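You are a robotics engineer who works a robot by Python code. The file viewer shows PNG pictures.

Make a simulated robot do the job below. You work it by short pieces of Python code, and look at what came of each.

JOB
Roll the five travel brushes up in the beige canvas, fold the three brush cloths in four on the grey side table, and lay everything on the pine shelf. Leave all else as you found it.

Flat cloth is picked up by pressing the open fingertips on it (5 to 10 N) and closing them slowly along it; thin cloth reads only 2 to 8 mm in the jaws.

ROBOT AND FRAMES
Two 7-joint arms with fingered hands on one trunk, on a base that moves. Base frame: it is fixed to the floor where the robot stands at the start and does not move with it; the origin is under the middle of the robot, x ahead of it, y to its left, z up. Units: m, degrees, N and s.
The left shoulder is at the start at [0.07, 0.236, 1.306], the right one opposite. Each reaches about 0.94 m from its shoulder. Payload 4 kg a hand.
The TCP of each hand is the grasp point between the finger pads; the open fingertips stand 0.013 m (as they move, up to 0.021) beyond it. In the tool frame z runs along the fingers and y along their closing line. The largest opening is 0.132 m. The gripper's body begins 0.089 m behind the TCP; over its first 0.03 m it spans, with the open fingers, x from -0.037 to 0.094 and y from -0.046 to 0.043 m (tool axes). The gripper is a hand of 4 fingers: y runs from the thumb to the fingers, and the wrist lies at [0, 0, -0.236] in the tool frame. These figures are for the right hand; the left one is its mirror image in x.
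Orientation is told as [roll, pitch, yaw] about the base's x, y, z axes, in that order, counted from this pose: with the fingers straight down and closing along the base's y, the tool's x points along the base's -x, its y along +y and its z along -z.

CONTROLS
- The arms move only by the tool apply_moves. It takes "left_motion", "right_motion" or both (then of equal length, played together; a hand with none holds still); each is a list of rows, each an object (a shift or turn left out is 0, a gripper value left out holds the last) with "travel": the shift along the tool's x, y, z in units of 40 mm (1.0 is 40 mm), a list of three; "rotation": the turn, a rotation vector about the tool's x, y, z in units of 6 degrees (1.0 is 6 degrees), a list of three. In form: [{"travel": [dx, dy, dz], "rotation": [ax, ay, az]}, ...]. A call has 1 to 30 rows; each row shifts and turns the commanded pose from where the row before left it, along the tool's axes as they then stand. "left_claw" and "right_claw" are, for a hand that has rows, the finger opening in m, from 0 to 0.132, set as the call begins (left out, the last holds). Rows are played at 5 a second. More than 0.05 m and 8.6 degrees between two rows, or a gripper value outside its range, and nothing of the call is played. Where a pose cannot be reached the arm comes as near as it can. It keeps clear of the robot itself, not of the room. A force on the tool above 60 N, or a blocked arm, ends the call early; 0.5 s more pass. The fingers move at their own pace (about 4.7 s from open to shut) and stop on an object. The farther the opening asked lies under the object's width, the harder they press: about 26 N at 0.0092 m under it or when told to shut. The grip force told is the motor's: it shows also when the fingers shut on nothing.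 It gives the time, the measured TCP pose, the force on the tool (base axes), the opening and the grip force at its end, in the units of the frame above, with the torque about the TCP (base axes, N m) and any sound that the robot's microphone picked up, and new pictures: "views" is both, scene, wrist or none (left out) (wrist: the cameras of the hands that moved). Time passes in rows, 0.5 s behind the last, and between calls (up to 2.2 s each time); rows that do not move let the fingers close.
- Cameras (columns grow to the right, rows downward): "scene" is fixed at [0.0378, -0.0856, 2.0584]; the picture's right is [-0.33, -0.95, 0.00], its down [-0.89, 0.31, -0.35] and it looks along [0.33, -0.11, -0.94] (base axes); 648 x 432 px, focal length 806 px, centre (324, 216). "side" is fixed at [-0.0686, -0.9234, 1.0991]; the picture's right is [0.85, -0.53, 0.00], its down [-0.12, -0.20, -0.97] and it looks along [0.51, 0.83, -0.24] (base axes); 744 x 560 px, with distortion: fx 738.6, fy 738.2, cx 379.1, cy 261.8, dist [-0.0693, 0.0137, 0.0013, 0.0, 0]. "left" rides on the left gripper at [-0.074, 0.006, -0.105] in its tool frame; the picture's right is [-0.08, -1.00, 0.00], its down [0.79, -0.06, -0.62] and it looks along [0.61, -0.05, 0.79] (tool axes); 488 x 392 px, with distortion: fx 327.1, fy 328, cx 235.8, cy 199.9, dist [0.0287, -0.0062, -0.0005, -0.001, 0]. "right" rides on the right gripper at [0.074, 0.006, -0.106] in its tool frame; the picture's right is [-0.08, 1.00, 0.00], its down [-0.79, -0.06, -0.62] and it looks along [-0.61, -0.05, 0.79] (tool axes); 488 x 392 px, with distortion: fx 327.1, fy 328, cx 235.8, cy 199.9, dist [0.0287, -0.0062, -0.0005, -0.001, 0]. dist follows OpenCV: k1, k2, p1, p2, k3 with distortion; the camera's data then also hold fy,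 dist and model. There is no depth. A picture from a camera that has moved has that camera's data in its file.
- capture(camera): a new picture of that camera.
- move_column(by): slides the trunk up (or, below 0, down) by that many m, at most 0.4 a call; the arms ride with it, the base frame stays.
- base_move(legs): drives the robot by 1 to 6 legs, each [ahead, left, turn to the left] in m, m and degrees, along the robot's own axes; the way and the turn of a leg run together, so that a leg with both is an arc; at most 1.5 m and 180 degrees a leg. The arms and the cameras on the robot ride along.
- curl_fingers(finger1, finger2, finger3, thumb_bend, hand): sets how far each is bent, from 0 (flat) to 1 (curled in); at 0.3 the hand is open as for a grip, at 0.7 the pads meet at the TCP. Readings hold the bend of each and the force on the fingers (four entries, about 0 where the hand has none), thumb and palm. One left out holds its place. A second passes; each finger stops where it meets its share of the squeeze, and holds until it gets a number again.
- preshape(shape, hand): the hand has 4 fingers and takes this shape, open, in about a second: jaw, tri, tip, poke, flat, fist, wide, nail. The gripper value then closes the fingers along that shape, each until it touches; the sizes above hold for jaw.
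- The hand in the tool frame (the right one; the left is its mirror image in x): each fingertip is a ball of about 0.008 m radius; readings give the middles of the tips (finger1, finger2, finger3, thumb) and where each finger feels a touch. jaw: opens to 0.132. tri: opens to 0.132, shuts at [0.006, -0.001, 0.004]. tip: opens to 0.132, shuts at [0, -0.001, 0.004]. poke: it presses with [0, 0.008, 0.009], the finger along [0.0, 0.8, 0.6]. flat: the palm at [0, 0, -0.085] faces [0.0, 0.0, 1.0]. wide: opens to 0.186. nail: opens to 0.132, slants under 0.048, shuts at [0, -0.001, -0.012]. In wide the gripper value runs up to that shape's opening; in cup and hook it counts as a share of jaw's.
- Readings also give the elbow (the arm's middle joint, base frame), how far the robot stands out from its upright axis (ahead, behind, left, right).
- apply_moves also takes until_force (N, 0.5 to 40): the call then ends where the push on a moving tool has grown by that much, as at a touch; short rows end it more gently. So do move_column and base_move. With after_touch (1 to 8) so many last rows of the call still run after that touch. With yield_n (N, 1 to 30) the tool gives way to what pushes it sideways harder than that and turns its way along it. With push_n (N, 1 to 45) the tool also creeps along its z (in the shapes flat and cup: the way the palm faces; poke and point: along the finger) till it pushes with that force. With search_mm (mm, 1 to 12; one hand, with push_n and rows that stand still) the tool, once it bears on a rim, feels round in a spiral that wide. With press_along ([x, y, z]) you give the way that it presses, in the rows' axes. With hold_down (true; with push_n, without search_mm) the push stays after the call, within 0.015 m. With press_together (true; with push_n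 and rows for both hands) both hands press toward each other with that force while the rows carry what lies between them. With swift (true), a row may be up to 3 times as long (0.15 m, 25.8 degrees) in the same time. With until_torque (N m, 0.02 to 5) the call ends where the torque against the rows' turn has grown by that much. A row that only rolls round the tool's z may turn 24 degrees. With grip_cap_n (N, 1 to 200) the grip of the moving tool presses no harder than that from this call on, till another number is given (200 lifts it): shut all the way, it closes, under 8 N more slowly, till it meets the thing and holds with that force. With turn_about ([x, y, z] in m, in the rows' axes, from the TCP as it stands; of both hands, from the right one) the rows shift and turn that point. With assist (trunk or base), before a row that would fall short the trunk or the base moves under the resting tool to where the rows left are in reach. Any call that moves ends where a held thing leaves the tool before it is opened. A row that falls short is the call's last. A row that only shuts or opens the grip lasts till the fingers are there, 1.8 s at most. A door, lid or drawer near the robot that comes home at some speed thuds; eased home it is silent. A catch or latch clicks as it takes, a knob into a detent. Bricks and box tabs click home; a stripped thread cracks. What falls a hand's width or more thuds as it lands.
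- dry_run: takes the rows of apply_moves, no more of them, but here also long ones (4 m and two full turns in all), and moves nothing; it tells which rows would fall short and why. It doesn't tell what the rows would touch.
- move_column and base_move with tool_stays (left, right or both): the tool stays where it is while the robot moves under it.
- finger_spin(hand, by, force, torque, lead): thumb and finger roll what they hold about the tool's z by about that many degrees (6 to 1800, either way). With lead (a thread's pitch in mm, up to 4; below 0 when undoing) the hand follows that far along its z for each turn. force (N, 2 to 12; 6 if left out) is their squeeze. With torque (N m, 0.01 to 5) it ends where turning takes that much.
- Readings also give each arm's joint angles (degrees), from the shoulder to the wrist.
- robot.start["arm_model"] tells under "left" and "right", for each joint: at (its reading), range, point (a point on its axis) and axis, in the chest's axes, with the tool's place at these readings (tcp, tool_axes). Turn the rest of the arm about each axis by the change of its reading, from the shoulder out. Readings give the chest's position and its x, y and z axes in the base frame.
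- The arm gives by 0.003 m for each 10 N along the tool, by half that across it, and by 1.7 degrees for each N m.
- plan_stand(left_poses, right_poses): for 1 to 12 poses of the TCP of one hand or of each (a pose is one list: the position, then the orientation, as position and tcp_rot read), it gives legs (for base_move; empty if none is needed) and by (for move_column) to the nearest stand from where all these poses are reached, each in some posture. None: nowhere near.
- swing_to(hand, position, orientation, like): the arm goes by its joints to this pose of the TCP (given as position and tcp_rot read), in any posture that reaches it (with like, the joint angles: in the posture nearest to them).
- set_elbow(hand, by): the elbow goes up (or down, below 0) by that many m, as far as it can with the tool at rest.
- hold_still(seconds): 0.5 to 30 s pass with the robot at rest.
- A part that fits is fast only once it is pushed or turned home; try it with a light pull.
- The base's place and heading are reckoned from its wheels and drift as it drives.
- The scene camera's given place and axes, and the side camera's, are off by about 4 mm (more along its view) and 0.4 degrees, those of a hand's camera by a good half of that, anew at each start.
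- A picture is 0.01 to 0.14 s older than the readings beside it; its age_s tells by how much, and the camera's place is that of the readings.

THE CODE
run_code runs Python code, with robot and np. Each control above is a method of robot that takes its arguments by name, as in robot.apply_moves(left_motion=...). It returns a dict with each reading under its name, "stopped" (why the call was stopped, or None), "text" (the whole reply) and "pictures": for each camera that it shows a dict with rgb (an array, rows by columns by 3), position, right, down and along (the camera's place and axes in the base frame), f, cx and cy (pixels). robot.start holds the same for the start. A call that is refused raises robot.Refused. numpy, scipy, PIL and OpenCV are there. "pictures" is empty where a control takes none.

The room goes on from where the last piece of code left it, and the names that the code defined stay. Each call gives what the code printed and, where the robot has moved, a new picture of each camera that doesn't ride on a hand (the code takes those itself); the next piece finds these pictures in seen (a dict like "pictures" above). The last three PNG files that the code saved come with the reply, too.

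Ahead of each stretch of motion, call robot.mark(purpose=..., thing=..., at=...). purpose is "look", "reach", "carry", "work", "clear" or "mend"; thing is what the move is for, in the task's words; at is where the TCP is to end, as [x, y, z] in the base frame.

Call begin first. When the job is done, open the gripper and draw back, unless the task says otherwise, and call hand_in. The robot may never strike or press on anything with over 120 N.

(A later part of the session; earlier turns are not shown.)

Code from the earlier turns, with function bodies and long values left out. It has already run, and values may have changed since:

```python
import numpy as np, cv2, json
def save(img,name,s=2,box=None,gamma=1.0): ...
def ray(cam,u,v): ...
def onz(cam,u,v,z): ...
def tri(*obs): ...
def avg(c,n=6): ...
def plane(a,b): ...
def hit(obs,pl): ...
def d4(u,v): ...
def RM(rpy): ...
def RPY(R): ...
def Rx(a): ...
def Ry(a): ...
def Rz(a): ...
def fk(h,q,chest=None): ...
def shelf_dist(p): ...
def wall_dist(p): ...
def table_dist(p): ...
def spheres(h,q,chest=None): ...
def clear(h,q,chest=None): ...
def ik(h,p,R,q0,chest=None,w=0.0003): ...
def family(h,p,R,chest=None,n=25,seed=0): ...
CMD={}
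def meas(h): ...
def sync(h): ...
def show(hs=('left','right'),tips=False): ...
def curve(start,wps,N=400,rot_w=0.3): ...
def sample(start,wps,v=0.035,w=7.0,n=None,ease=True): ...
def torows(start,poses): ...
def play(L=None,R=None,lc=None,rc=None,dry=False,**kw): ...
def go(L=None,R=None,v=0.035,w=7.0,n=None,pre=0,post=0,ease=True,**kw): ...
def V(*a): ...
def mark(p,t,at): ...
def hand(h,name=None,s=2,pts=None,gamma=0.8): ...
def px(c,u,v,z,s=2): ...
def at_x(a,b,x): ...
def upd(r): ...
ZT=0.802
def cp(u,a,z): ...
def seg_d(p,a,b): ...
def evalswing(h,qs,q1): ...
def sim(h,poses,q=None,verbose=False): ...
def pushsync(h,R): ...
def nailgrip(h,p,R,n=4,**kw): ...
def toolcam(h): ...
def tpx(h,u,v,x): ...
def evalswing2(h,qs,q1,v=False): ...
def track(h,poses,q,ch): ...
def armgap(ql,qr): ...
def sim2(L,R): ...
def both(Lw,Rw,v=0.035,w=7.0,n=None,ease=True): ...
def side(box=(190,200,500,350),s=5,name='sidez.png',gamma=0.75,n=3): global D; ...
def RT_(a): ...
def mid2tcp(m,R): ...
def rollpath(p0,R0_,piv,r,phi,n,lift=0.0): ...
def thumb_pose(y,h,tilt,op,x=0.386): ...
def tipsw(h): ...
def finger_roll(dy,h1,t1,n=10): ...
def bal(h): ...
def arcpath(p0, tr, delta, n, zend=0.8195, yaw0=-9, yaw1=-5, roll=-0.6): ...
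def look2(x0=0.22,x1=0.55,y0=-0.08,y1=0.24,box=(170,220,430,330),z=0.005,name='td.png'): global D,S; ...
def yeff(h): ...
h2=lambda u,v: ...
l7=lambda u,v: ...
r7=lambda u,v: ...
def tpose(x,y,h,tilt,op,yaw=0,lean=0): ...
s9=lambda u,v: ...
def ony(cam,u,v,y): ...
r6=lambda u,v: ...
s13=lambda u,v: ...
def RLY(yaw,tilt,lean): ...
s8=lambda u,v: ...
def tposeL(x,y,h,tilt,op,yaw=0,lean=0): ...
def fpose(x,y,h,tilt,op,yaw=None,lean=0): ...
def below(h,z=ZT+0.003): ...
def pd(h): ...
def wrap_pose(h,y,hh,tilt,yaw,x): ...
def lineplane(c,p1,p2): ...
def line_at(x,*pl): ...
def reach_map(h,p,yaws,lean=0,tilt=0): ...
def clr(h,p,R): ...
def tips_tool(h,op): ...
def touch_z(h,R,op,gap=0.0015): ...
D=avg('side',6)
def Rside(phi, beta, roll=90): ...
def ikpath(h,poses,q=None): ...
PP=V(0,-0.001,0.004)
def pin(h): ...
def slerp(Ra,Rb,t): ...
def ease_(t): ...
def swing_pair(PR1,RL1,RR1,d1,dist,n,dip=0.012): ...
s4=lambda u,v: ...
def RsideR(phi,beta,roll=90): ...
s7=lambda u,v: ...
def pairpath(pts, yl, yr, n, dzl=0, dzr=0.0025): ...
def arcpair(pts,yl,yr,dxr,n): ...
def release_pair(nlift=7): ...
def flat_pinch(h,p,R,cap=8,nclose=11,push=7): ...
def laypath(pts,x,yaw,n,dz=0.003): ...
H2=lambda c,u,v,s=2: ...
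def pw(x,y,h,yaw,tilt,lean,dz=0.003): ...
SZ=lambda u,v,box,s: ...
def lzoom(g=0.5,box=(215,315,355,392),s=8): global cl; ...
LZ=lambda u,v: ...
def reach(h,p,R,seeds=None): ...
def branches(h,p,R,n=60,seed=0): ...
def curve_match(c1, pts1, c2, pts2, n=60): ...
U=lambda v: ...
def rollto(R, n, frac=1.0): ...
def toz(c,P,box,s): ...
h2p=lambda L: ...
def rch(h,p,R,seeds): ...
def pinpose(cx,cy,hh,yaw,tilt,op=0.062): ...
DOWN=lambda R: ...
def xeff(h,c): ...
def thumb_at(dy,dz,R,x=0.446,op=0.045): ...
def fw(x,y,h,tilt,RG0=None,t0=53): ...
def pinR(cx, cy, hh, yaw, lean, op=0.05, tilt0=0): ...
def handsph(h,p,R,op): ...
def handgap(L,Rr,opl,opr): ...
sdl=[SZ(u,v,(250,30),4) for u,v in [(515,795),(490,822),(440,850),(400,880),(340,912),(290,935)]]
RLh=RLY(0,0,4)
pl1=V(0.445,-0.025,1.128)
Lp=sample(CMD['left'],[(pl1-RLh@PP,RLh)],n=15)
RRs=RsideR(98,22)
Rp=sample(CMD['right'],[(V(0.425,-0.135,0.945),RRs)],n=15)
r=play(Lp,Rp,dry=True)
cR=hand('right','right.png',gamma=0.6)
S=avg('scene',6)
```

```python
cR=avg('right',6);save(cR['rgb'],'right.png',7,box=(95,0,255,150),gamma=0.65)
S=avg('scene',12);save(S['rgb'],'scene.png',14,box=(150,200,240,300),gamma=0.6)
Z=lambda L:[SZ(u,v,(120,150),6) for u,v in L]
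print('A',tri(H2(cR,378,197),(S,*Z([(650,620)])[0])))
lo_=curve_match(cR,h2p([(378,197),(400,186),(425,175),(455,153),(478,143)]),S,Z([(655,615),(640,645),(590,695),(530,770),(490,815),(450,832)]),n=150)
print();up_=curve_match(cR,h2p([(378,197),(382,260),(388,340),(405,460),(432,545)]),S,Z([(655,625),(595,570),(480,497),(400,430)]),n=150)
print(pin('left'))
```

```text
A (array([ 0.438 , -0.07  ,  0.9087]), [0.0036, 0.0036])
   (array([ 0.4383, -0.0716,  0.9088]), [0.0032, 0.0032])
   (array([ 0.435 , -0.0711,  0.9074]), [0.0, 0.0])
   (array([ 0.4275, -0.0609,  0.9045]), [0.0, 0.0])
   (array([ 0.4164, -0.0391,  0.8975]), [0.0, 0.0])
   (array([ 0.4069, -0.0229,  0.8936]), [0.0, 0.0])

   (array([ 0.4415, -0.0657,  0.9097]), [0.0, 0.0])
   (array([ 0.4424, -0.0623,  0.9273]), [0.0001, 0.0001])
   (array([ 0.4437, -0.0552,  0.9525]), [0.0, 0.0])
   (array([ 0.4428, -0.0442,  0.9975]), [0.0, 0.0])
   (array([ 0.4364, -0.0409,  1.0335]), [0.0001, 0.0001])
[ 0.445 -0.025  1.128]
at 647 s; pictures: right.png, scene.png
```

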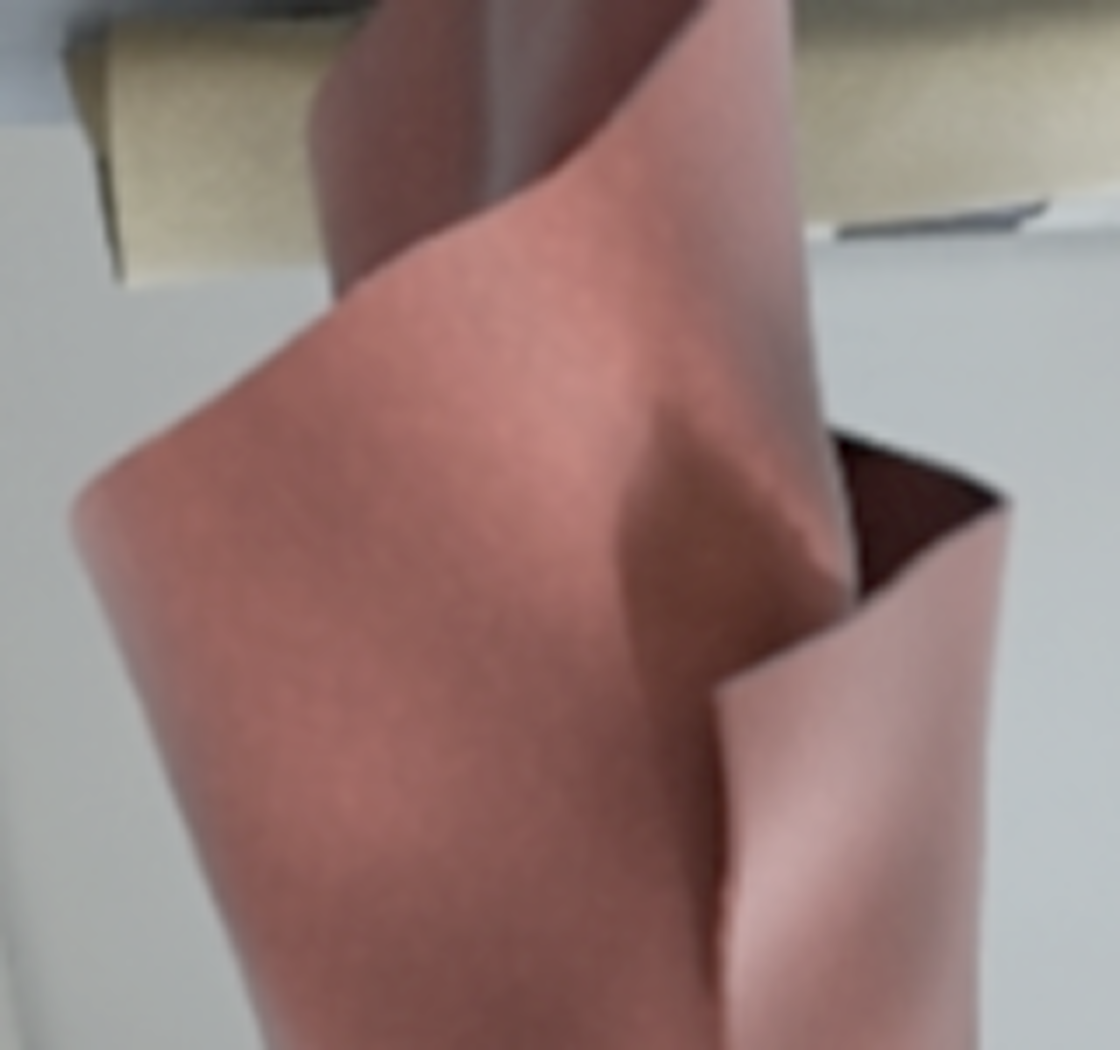

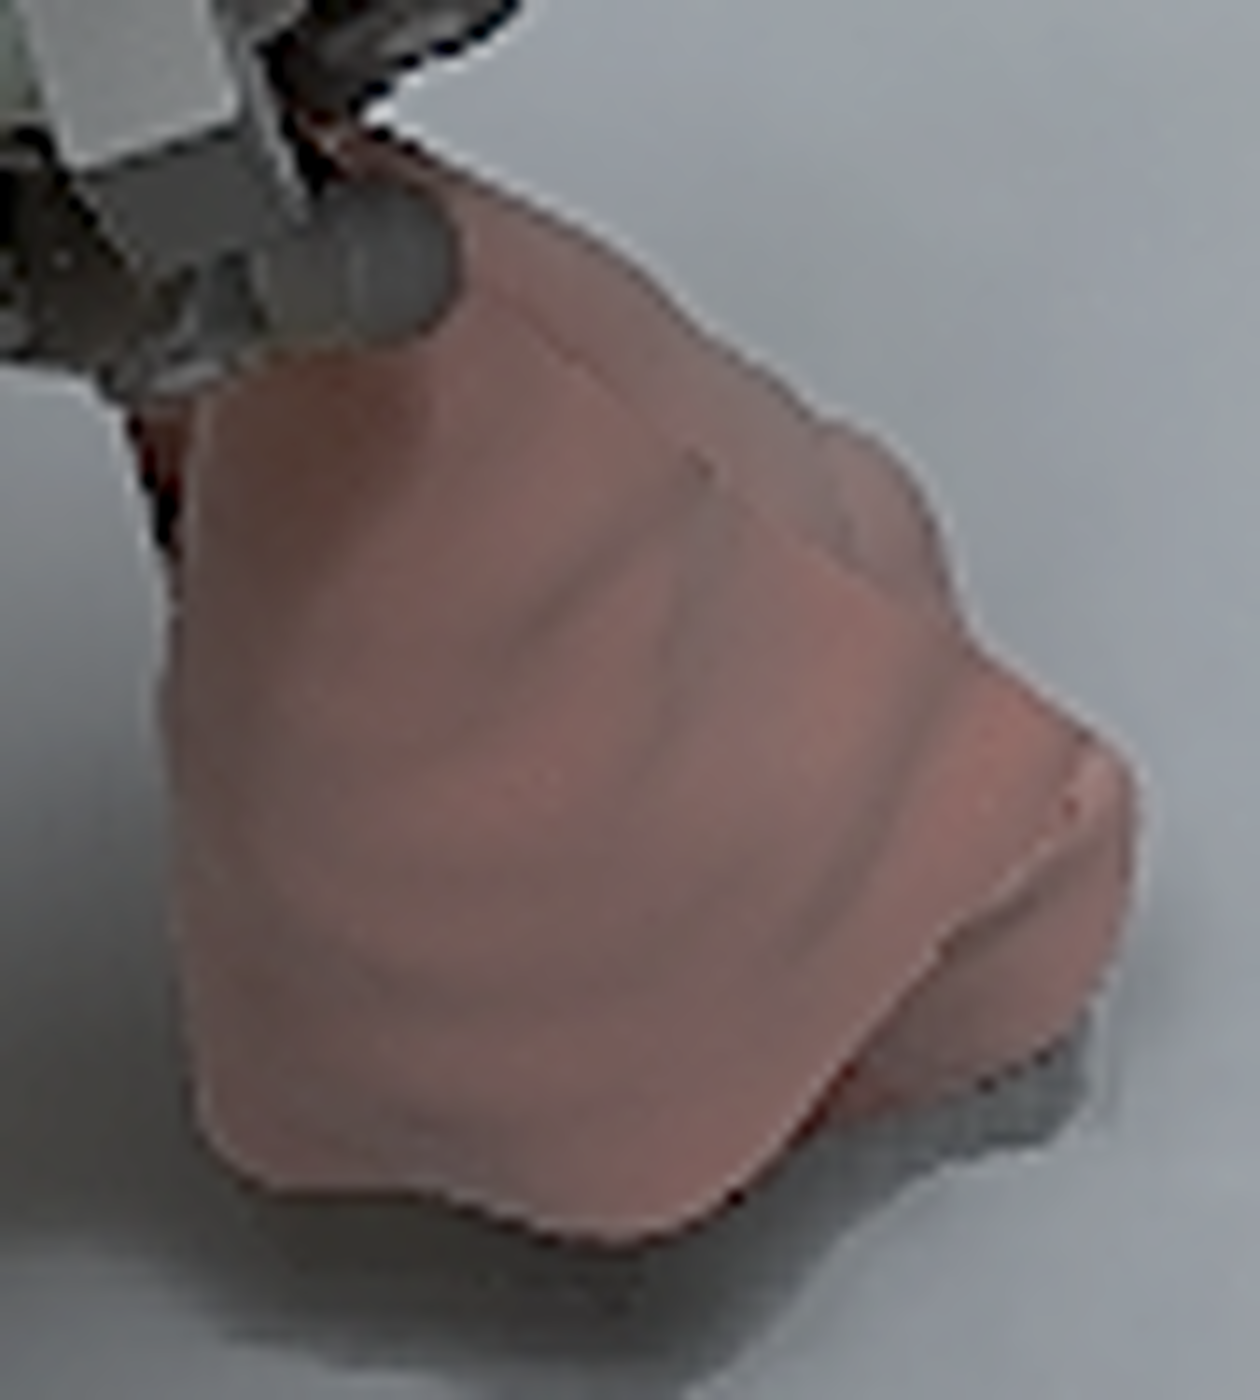

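```python
Z14=lambda u,v:SZ(u,v,(150,200),14);Z7=lambda u,v:SZ(u,v,(95,0),7)
T=tipsw('right')+[0,0,ZT]
print('scene offset',toz(S,T,(120,150),6))
A_,e=tri((cR,*Z7(720,688)),(S,*Z14(1095,745)));print('A',A_,e)
sh=onz(S,*SZ(815,565,(120,150),6),ZT);print('thumb shadow',sh,T[3],(sh-T[3])/(T[3][2]-ZT))
ld=U(sh-T[3])
o,d=ray(cR,*Z7(660,400))
M=np.stack([d,-ld],1);t=np.linalg.lstsq(M,A_-o,rcond=None)[0];print('shadow pt',(o+d*t[0]).round(4),(A_+ld*t[1]).round(4))
print('far lobe',tri((cR,*Z7(72,515)),(S,*Z14(880,450))),tri((cR,*Z7(72,515)),(D,*SZ(565,815,(250,30),4))))
print('ridge',tri((cR,*Z7(855,590)),(D,*SZ(400,792,(250,30),4))))
cL=hand('left','left.png',pts=[A_],gamma=0.6)
```

```text
scene offset [[974. 635.]
 [935. 622.]
 [897. 612.]
 [843. 436.]]
A [ 0.4354 -0.0698  0.9096] [0.0012, 0.0012]
thumb shadow [ 0.47137922 -0.11572288  0.802     ] [ 0.4528 -0.1289  0.9419] [ 0.13280359  0.09418959 -1.        ]
shadow pt [ 0.4388 -0.0678  0.8886] [ 0.4382 -0.0678  0.8885]
far lobe (array([ 0.4837, -0.0576,  0.892 ]), [0.0031, 0.0031]) (array([ 0.4856, -0.0604,  0.8923]), [0.0011, 0.0011])
ridge (array([ 0.4243, -0.0495,  0.9031]), [0.0009, 0.0009])
at 647 s; pictures: left.png
```

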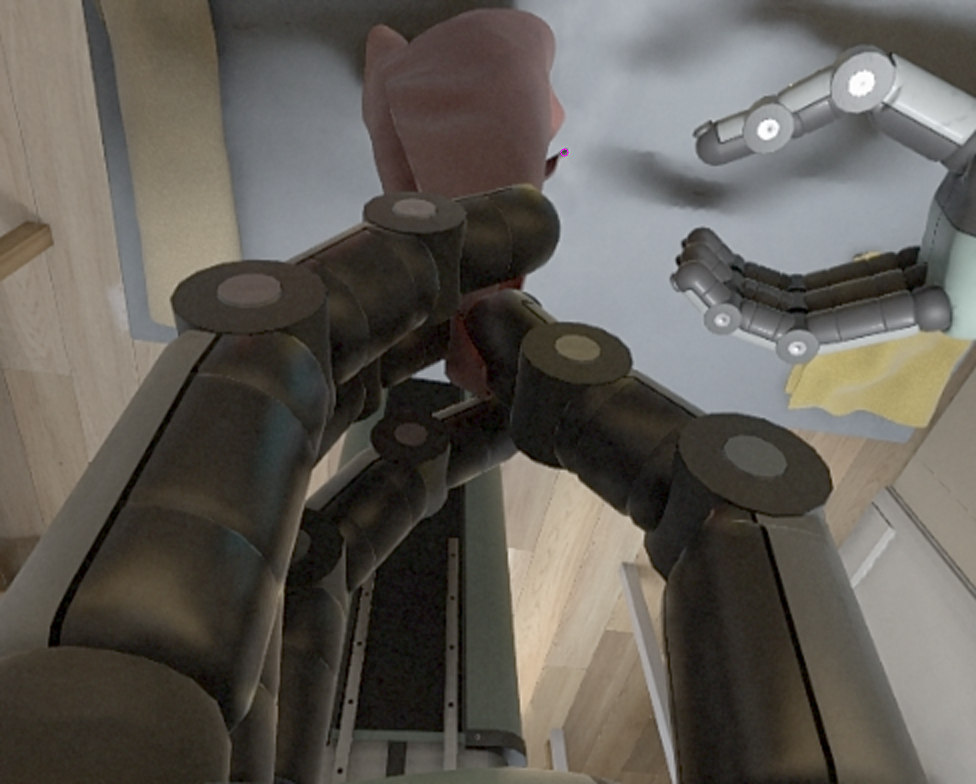

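```python
RRg=RsideR(104,20)
def thumbpose(P_,R,op): return (np.array(P_)-R@V(0,-(op/2+0.0097),0.0042),R)
a=thumbpose((0.449,-0.085,0.922),RRg,0.040);b=thumbpose((0.448,-0.028,0.925),RRg,0.040)
Rp=sample(CMD['right'],[a],n=5,ease=False)+sample(a,[b],n=9)
sim2([CMD['left']]*len(Rp),Rp)
mark('reach','second corner of the red cloth',b[0])
play(R=Rp,rc=0.040);show(['right'],True)
cR=hand('right','right.png',gamma=0.6);cL=hand('left','left.png',gamma=0.6)
S=avg('scene',6);save(S['rgb'],'scene.png',9,box=(130,185,280,310),gamma=0.55)
```

```text
gap 0.205 shelf 0.077 table 0.066 err 0.0 [ 133.    6. -113.  108.  -60.   31.  -77.] [  77.   49. -119.  100.   -8.   42.  -44.]
t 650.0 stopped None chest z 1.3058
right [0.4207, -0.0407, 0.9262] [-0.2, -69.8, 104.1] F [0.2, 0.2, 0.0] open 0.0396 grip 0.0 ff [0.0, 0.0, 0.0, 0.0, 0.0, 0.1] q [76.3, 49.7, -117.8, 100.8, -9.0, 40.8, -44.3] cmd-meas [-0.6  1.7  0.2] {'shelf': 0.082, 'wall': 0.265, 'table': 0.072}
   tips [[0.0226, 0.0285, 0.0052], [-0.0002, 0.0286, 0.0045], [-0.0236, 0.0282, 0.005], [-0.0008, -0.029, 0.004]] bend [0.58, 0.58, 0.58, 0.58]
at 651 s; pictures: scene, side, right.png, left.png, scene.png
```

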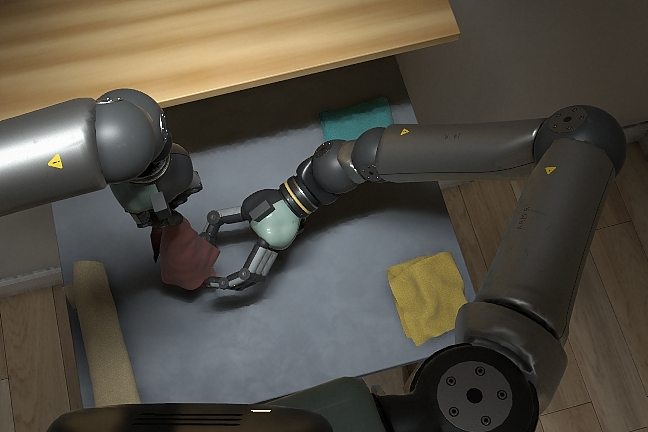

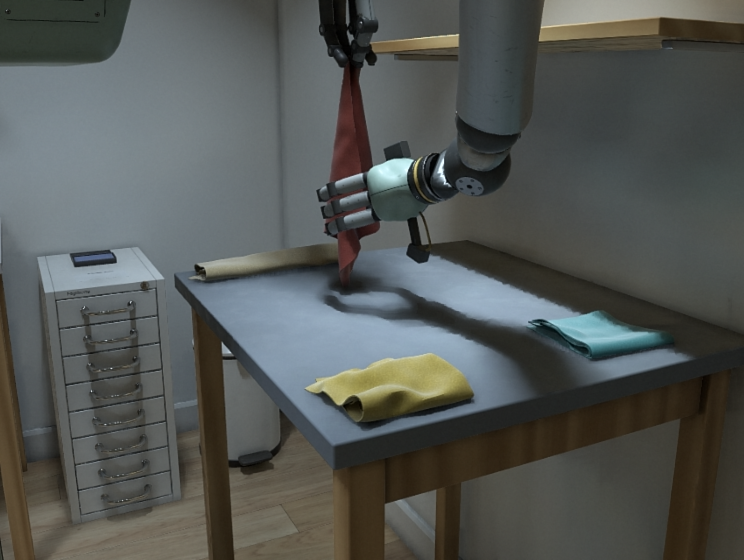

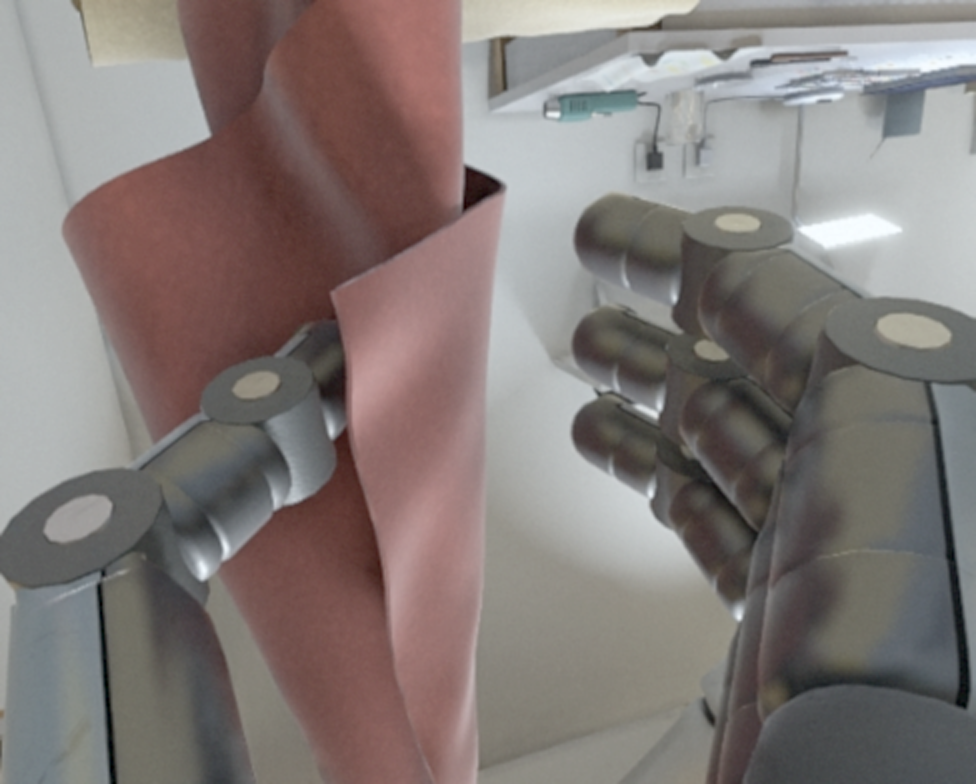

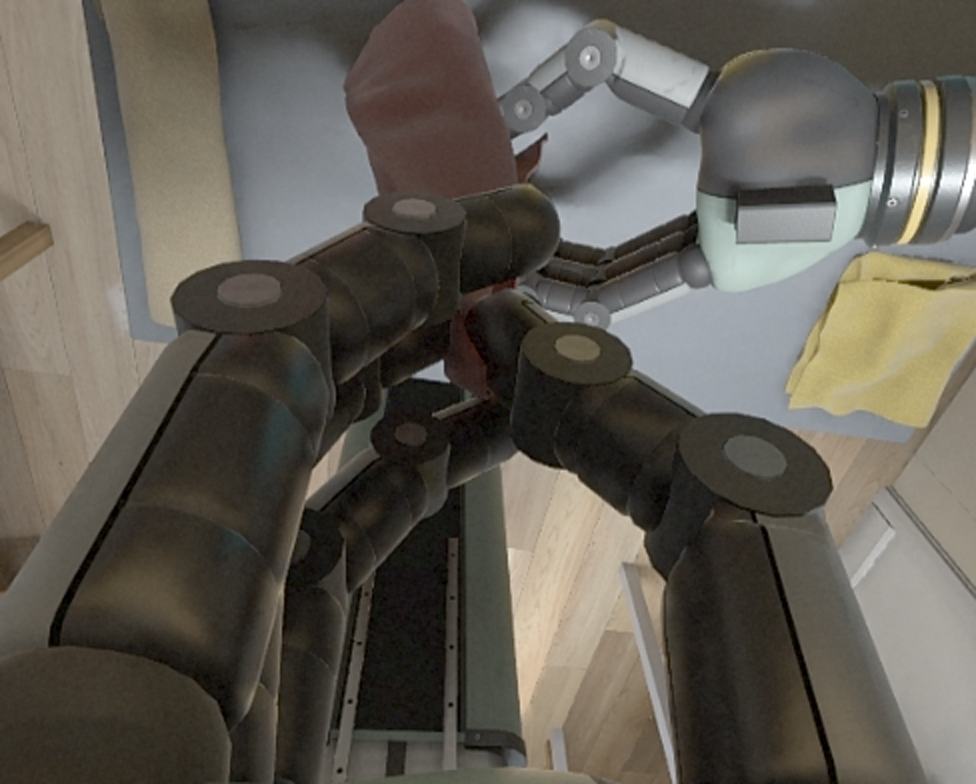

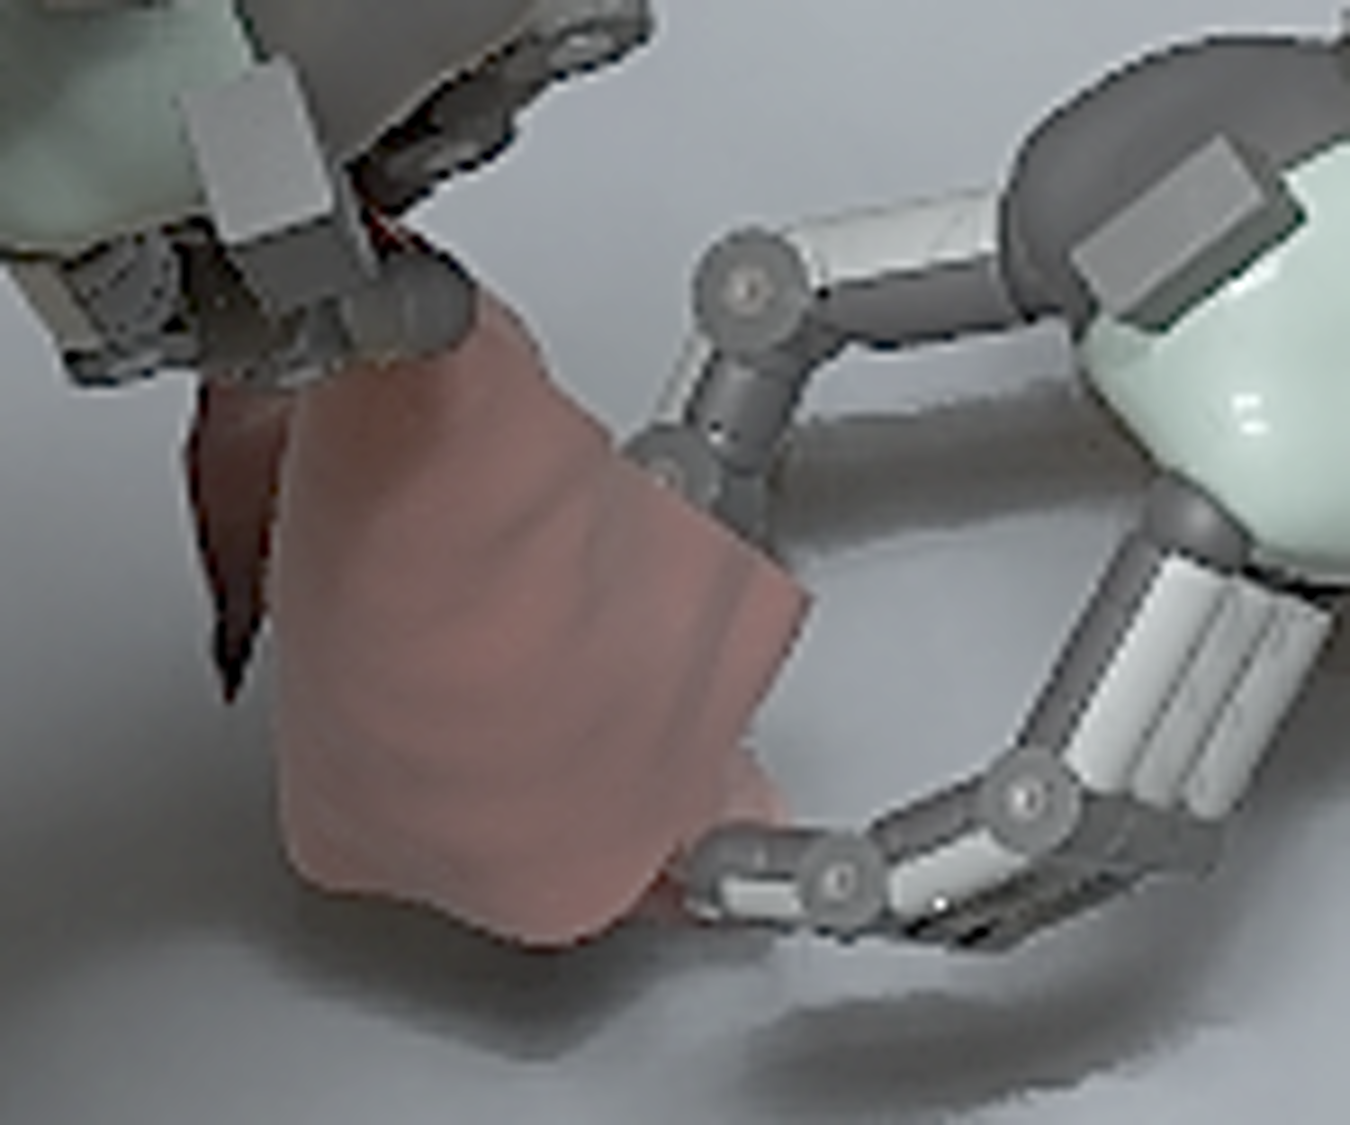

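```python
Z9=lambda u,v:SZ(u,v,(130,185),9)
A_,e=tri(H2(cR,332,292),(S,*Z9(812,597)));pr,Rr=meas('right');tl=lambda X:((np.array(X)-pr)@Rr).round(4)
print(A_,e,tl(A_),tri(H2(cR,332,292),H2(cL,547,135)))
lo_=curve_match(cR,h2p([(380,266),(420,242),(462,212),(503,188)]),S,[Z9(*p) for p in [(812,597),(745,735),(690,830),(620,915),(550,947)]],n=150);print(tl(lo_))
up_=curve_match(cR,h2p([(345,360),(352,450),(380,570)]),S,[Z9(*p) for p in [(812,597),(700,510),(610,440),(540,365)]],n=150);print(tl(up_))
rd=curve_match(cR,h2p([(463,200),(463,100)]),S,[Z9(*p) for p in [(700,740),(750,750),(790,820),(700,920)]],n=150);print(tl(rd))
```

```text
[ 0.4431 -0.0593  0.9068] [0.0012, 0.0012] [ 0.0263 -0.0172 -0.0153] (array([ 0.443 , -0.0606,  0.9073]), [0.0012, 0.0012])
   (array([ 0.4361, -0.0534,  0.9045]), [0.0, 0.0])
   (array([ 0.4281, -0.0455,  0.9018]), [0.0001, 0.0001])
   (array([ 0.4176, -0.0335,  0.8977]), [0.0, 0.0])
   (array([ 0.4039, -0.0138,  0.8939]), [0.0, 0.0])
[[ 0.0259 -0.0119 -0.0075]
 [ 0.0251 -0.006   0.0024]
 [ 0.0241  0.0013  0.0171]
 [ 0.0199  0.0099  0.0394]]
   (array([ 0.4436, -0.0558,  0.9189]), [0.0001, 0.0001])
   (array([ 0.4445, -0.0516,  0.9364]), [0.0, 0.0])
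   (array([ 0.4423, -0.0474,  0.9639]), [0.0, 0.0])
[[ 0.0138 -0.0186 -0.0164]
 [-0.0039 -0.0205 -0.0188]
 [-0.0313 -0.0194 -0.024 ]]
   (array([ 0.4192, -0.0425,  0.8954]), [0.0001, 0.0001])
   (array([ 0.418 , -0.0433,  0.8792]), [0.0, 0.0])
[[0.0294 0.0019 0.0093]
 [0.0448 0.0033 0.0145]]
at 651 s; pictures: none, as the robot has not moved
```

```python
pc,Rc=CMD['right'];g=(pc+Rc@V(0.010,-0.009,-0.0075),Rc)
Rp=sample(CMD['right'],[g],n=6,ease=False)+[g]*4
mark('work','second corner of the red cloth',g[0])
play(R=Rp,rc=0,grip_cap_n=8);show(['right'],True)
cR=hand('right','right.png',gamma=0.6);cL=hand('left','left.png',gamma=0.6)
S=avg('scene',4);save(S['rgb'],'scene.png',9,box=(130,185,280,310),gamma=0.55)
```

```text
t 653.3 stopped None chest z 1.3057
right [0.4319, -0.0486, 0.9183] [-0.2, -69.8, 104.1] F [0.1, 0.4, 0.0] open 0.0 grip 5.9 ff [0.1, 0.0, 0.0, 0.1, 0.1, 0.0] q [75.7, 48.9, -117.8, 97.5, -9.0, 43.2, -44.8] cmd-meas [-0.5  1.6  1.3] {'shelf': 0.08, 'wall': 0.254, 'table': 0.063}
   tips [[0.022, 0.0002, 0.0055], [-0.0005, 0.0076, 0.007], [-0.0232, 0.0029, 0.0055], [-0.0003, -0.0109, 0.005]] bend [0.73, 0.69, 0.72, 0.7]
at 654 s; pictures: scene, side, right.png, left.png, scene.png
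```

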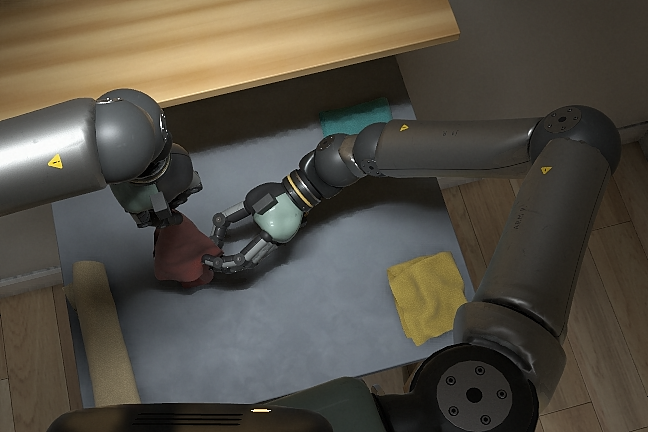

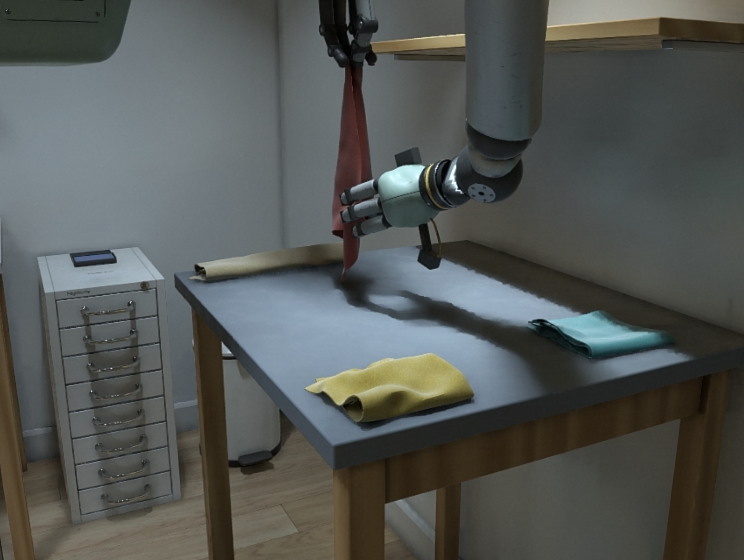

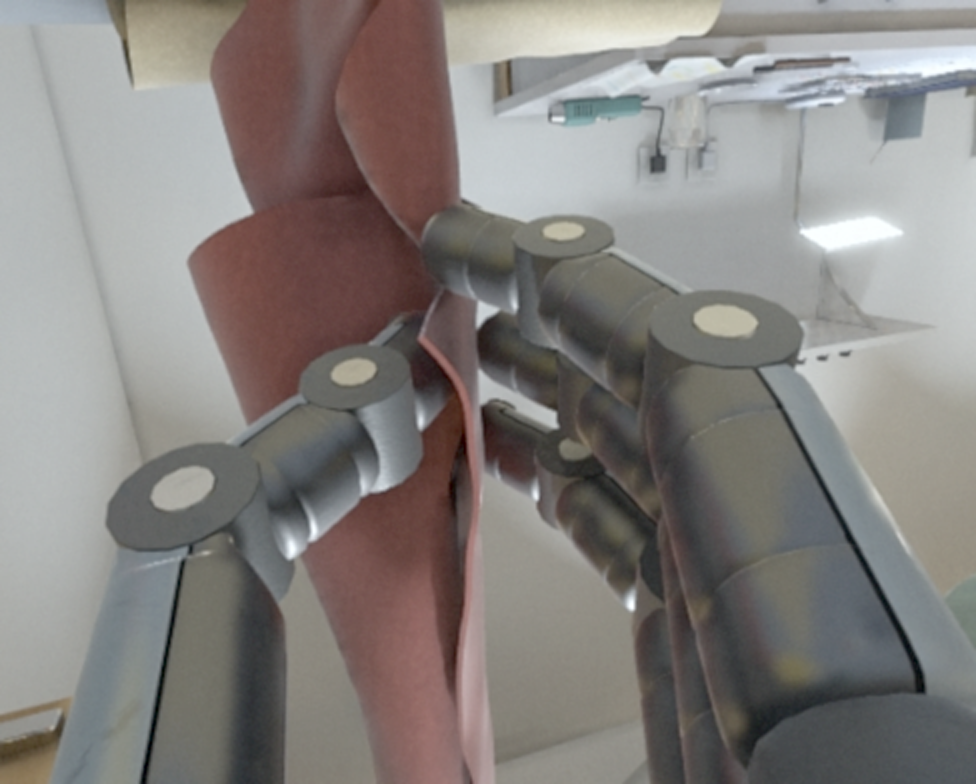

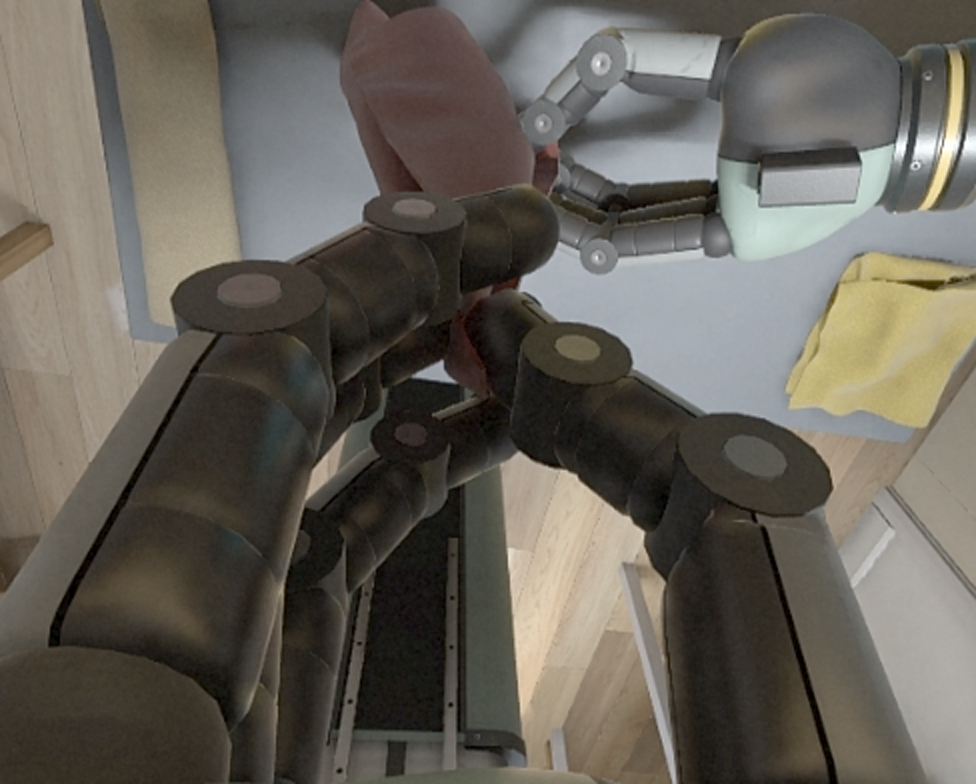

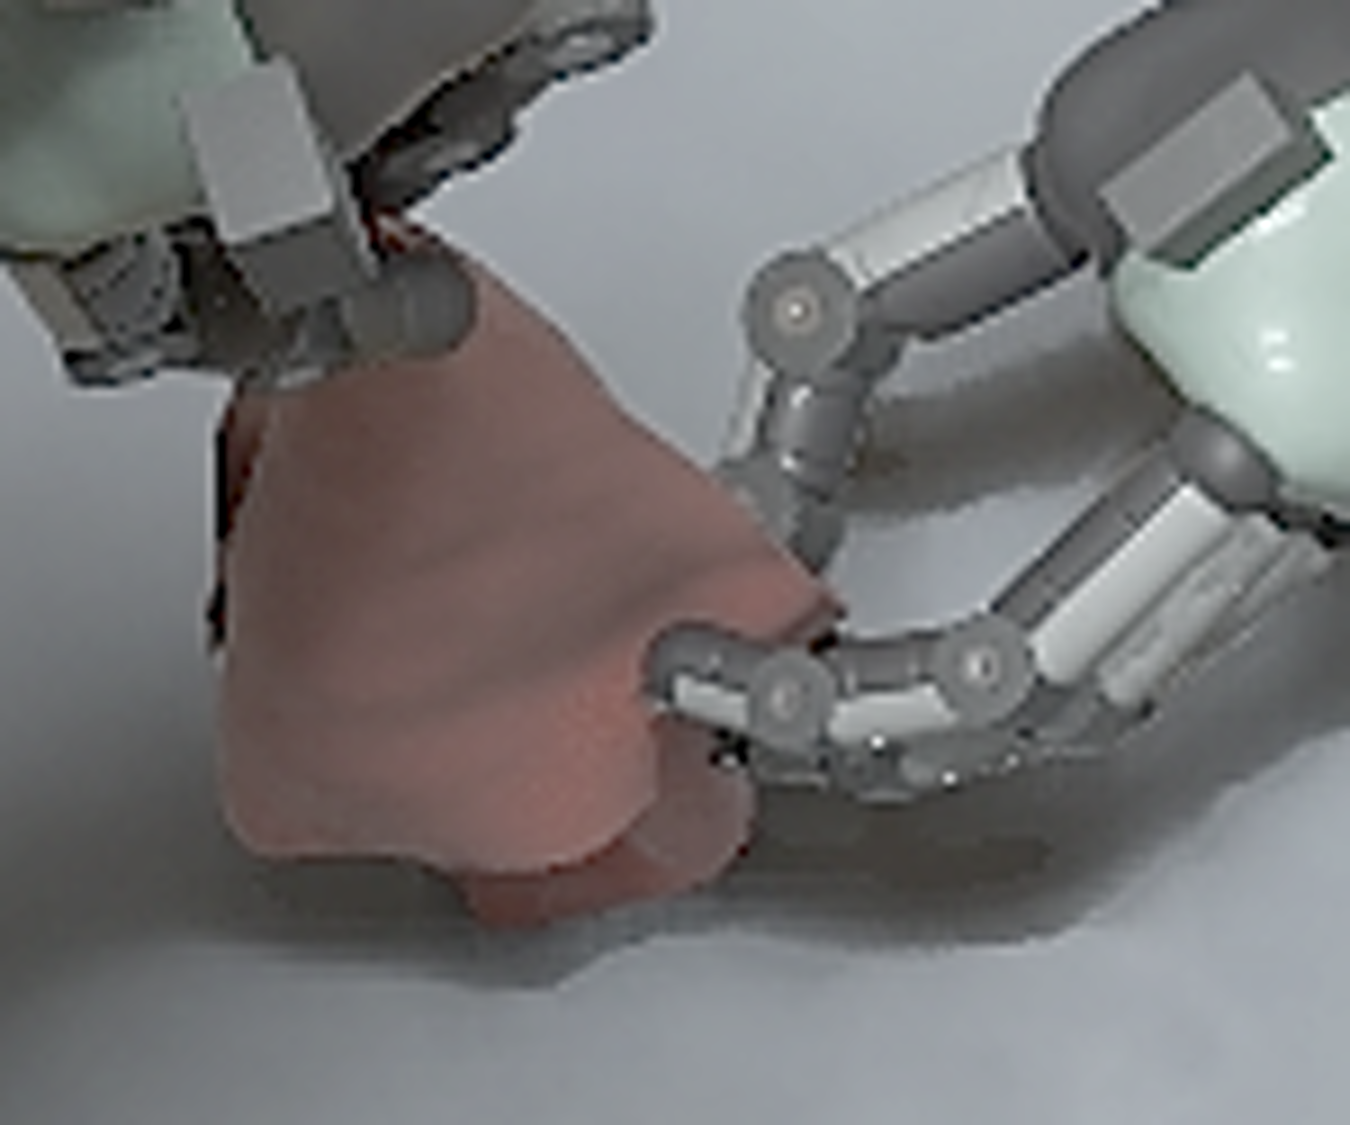

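```python
RF=RLY(90,0,-12)
Lp,Rp=swing_pair(V(0.36,-0.207,1.056),RF,RF,V(0,1,0),0.194,18)
print(np.linalg.norm(pin('left')-pin('right')),[round(float(np.linalg.norm(a[0]+a[1]@PP-b[0]-b[1]@PP)),3) for a,b in zip(Lp,Rp)])
print([handgap(a,b,0.0,0.0)[0] for a,b in zip(Lp,Rp)]);sim2(Lp,Rp)
r=play(Lp,Rp,dry=True)
if 'every row is in reach' in r['text']:
    mark('work','red cloth',Rp[-1][0])
    play(Lp,Rp);show(tips=True)
    side((200,60,520,340),4,gamma=0.55,n=2)
    cR=hand('right','right.png',gamma=0.6);cL=hand('left','left.png',gamma=0.6)
```

```text
0.2109780036508648 [0.209, 0.207, 0.205, 0.202, 0.199, 0.197, 0.194, 0.192, 0.19, 0.19, 0.189, 0.189, 0.19, 0.191, 0.192, 0.193, 0.193, 0.194]
[0.126, 0.126, 0.124, 0.121, 0.117, 0.111, 0.107, 0.104, 0.104, 0.105, 0.104, 0.09, 0.077, 0.066, 0.057, 0.05, 0.045, 0.042]
gap 0.098 shelf 0.048 table 0.07 err 0.0 [ 115.   10. -106.  114.  -67.   30.   15.] [ 125.   44. -120.  131.  -73.   28.   -8.]
every row is in reach
left fingertips at the last pose, as now bent (base frame): [[0.362, 0.011, 1.053], [0.346, -0.012, 1.052], [0.362, -0.035, 1.053], [0.363, -0.012, 1.052]]
right fingertips at the last pose, as now bent (base frame): [[0.363, -0.232, 1.055], [0.35, -0.209, 1.054], [0.357, -0.186, 1.056], [0.368, -0.209, 1.053]]
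t 658.1 stopped None chest z 1.3043
left [0.3592, -0.0118, 1.0564] [11.7, 0.1, 90.1] F [-0.4, 0.2, 0.1] open 0.0 grip 7.7 ff [0.1, 0.1, 0.1, 0.0, 0.0, 0.0] q [115.0, 10.7, -105.0, 115.0, -66.9, 29.0, 15.6] cmd-meas [ 0.7 -1.2  3.7] {'shelf': 0.139, 'wall': 0.351, 'table': 0.316}
   tips [[-0.023, -0.0042, 0.0032], [0.0001, 0.0106, 0.0072], [0.0231, -0.0042, 0.0026], [-0.0001, -0.0039, 0.0032]] bend [0.75, 0.67, 0.75, 0.7]
right [0.3605, -0.2085, 1.0598] [12.2, -0.1, 90.0] F [0.2, 1.0, -0.2] open 0.0 grip 7.6 ff [0.0, 0.0, 0.1, 0.0, 0.0, 0.0] q [127.1, 43.7, -122.0, 131.2, -70.9, 28.4, -7.6] cmd-meas [-0.6  1.5  0.3] {'shelf': 0.123, 'wall': 0.333, 'table': 0.319}
   tips [[0.0231, -0.0031, 0.0035], [0.0003, 0.0089, 0.0071], [-0.0225, 0.0007, 0.0032], [0.0006, -0.0077, 0.0038]] bend [0.75, 0.68, 0.73, 0.7]
at 659 s; pictures: scene, side, sidez.png, right.png, left.png
```

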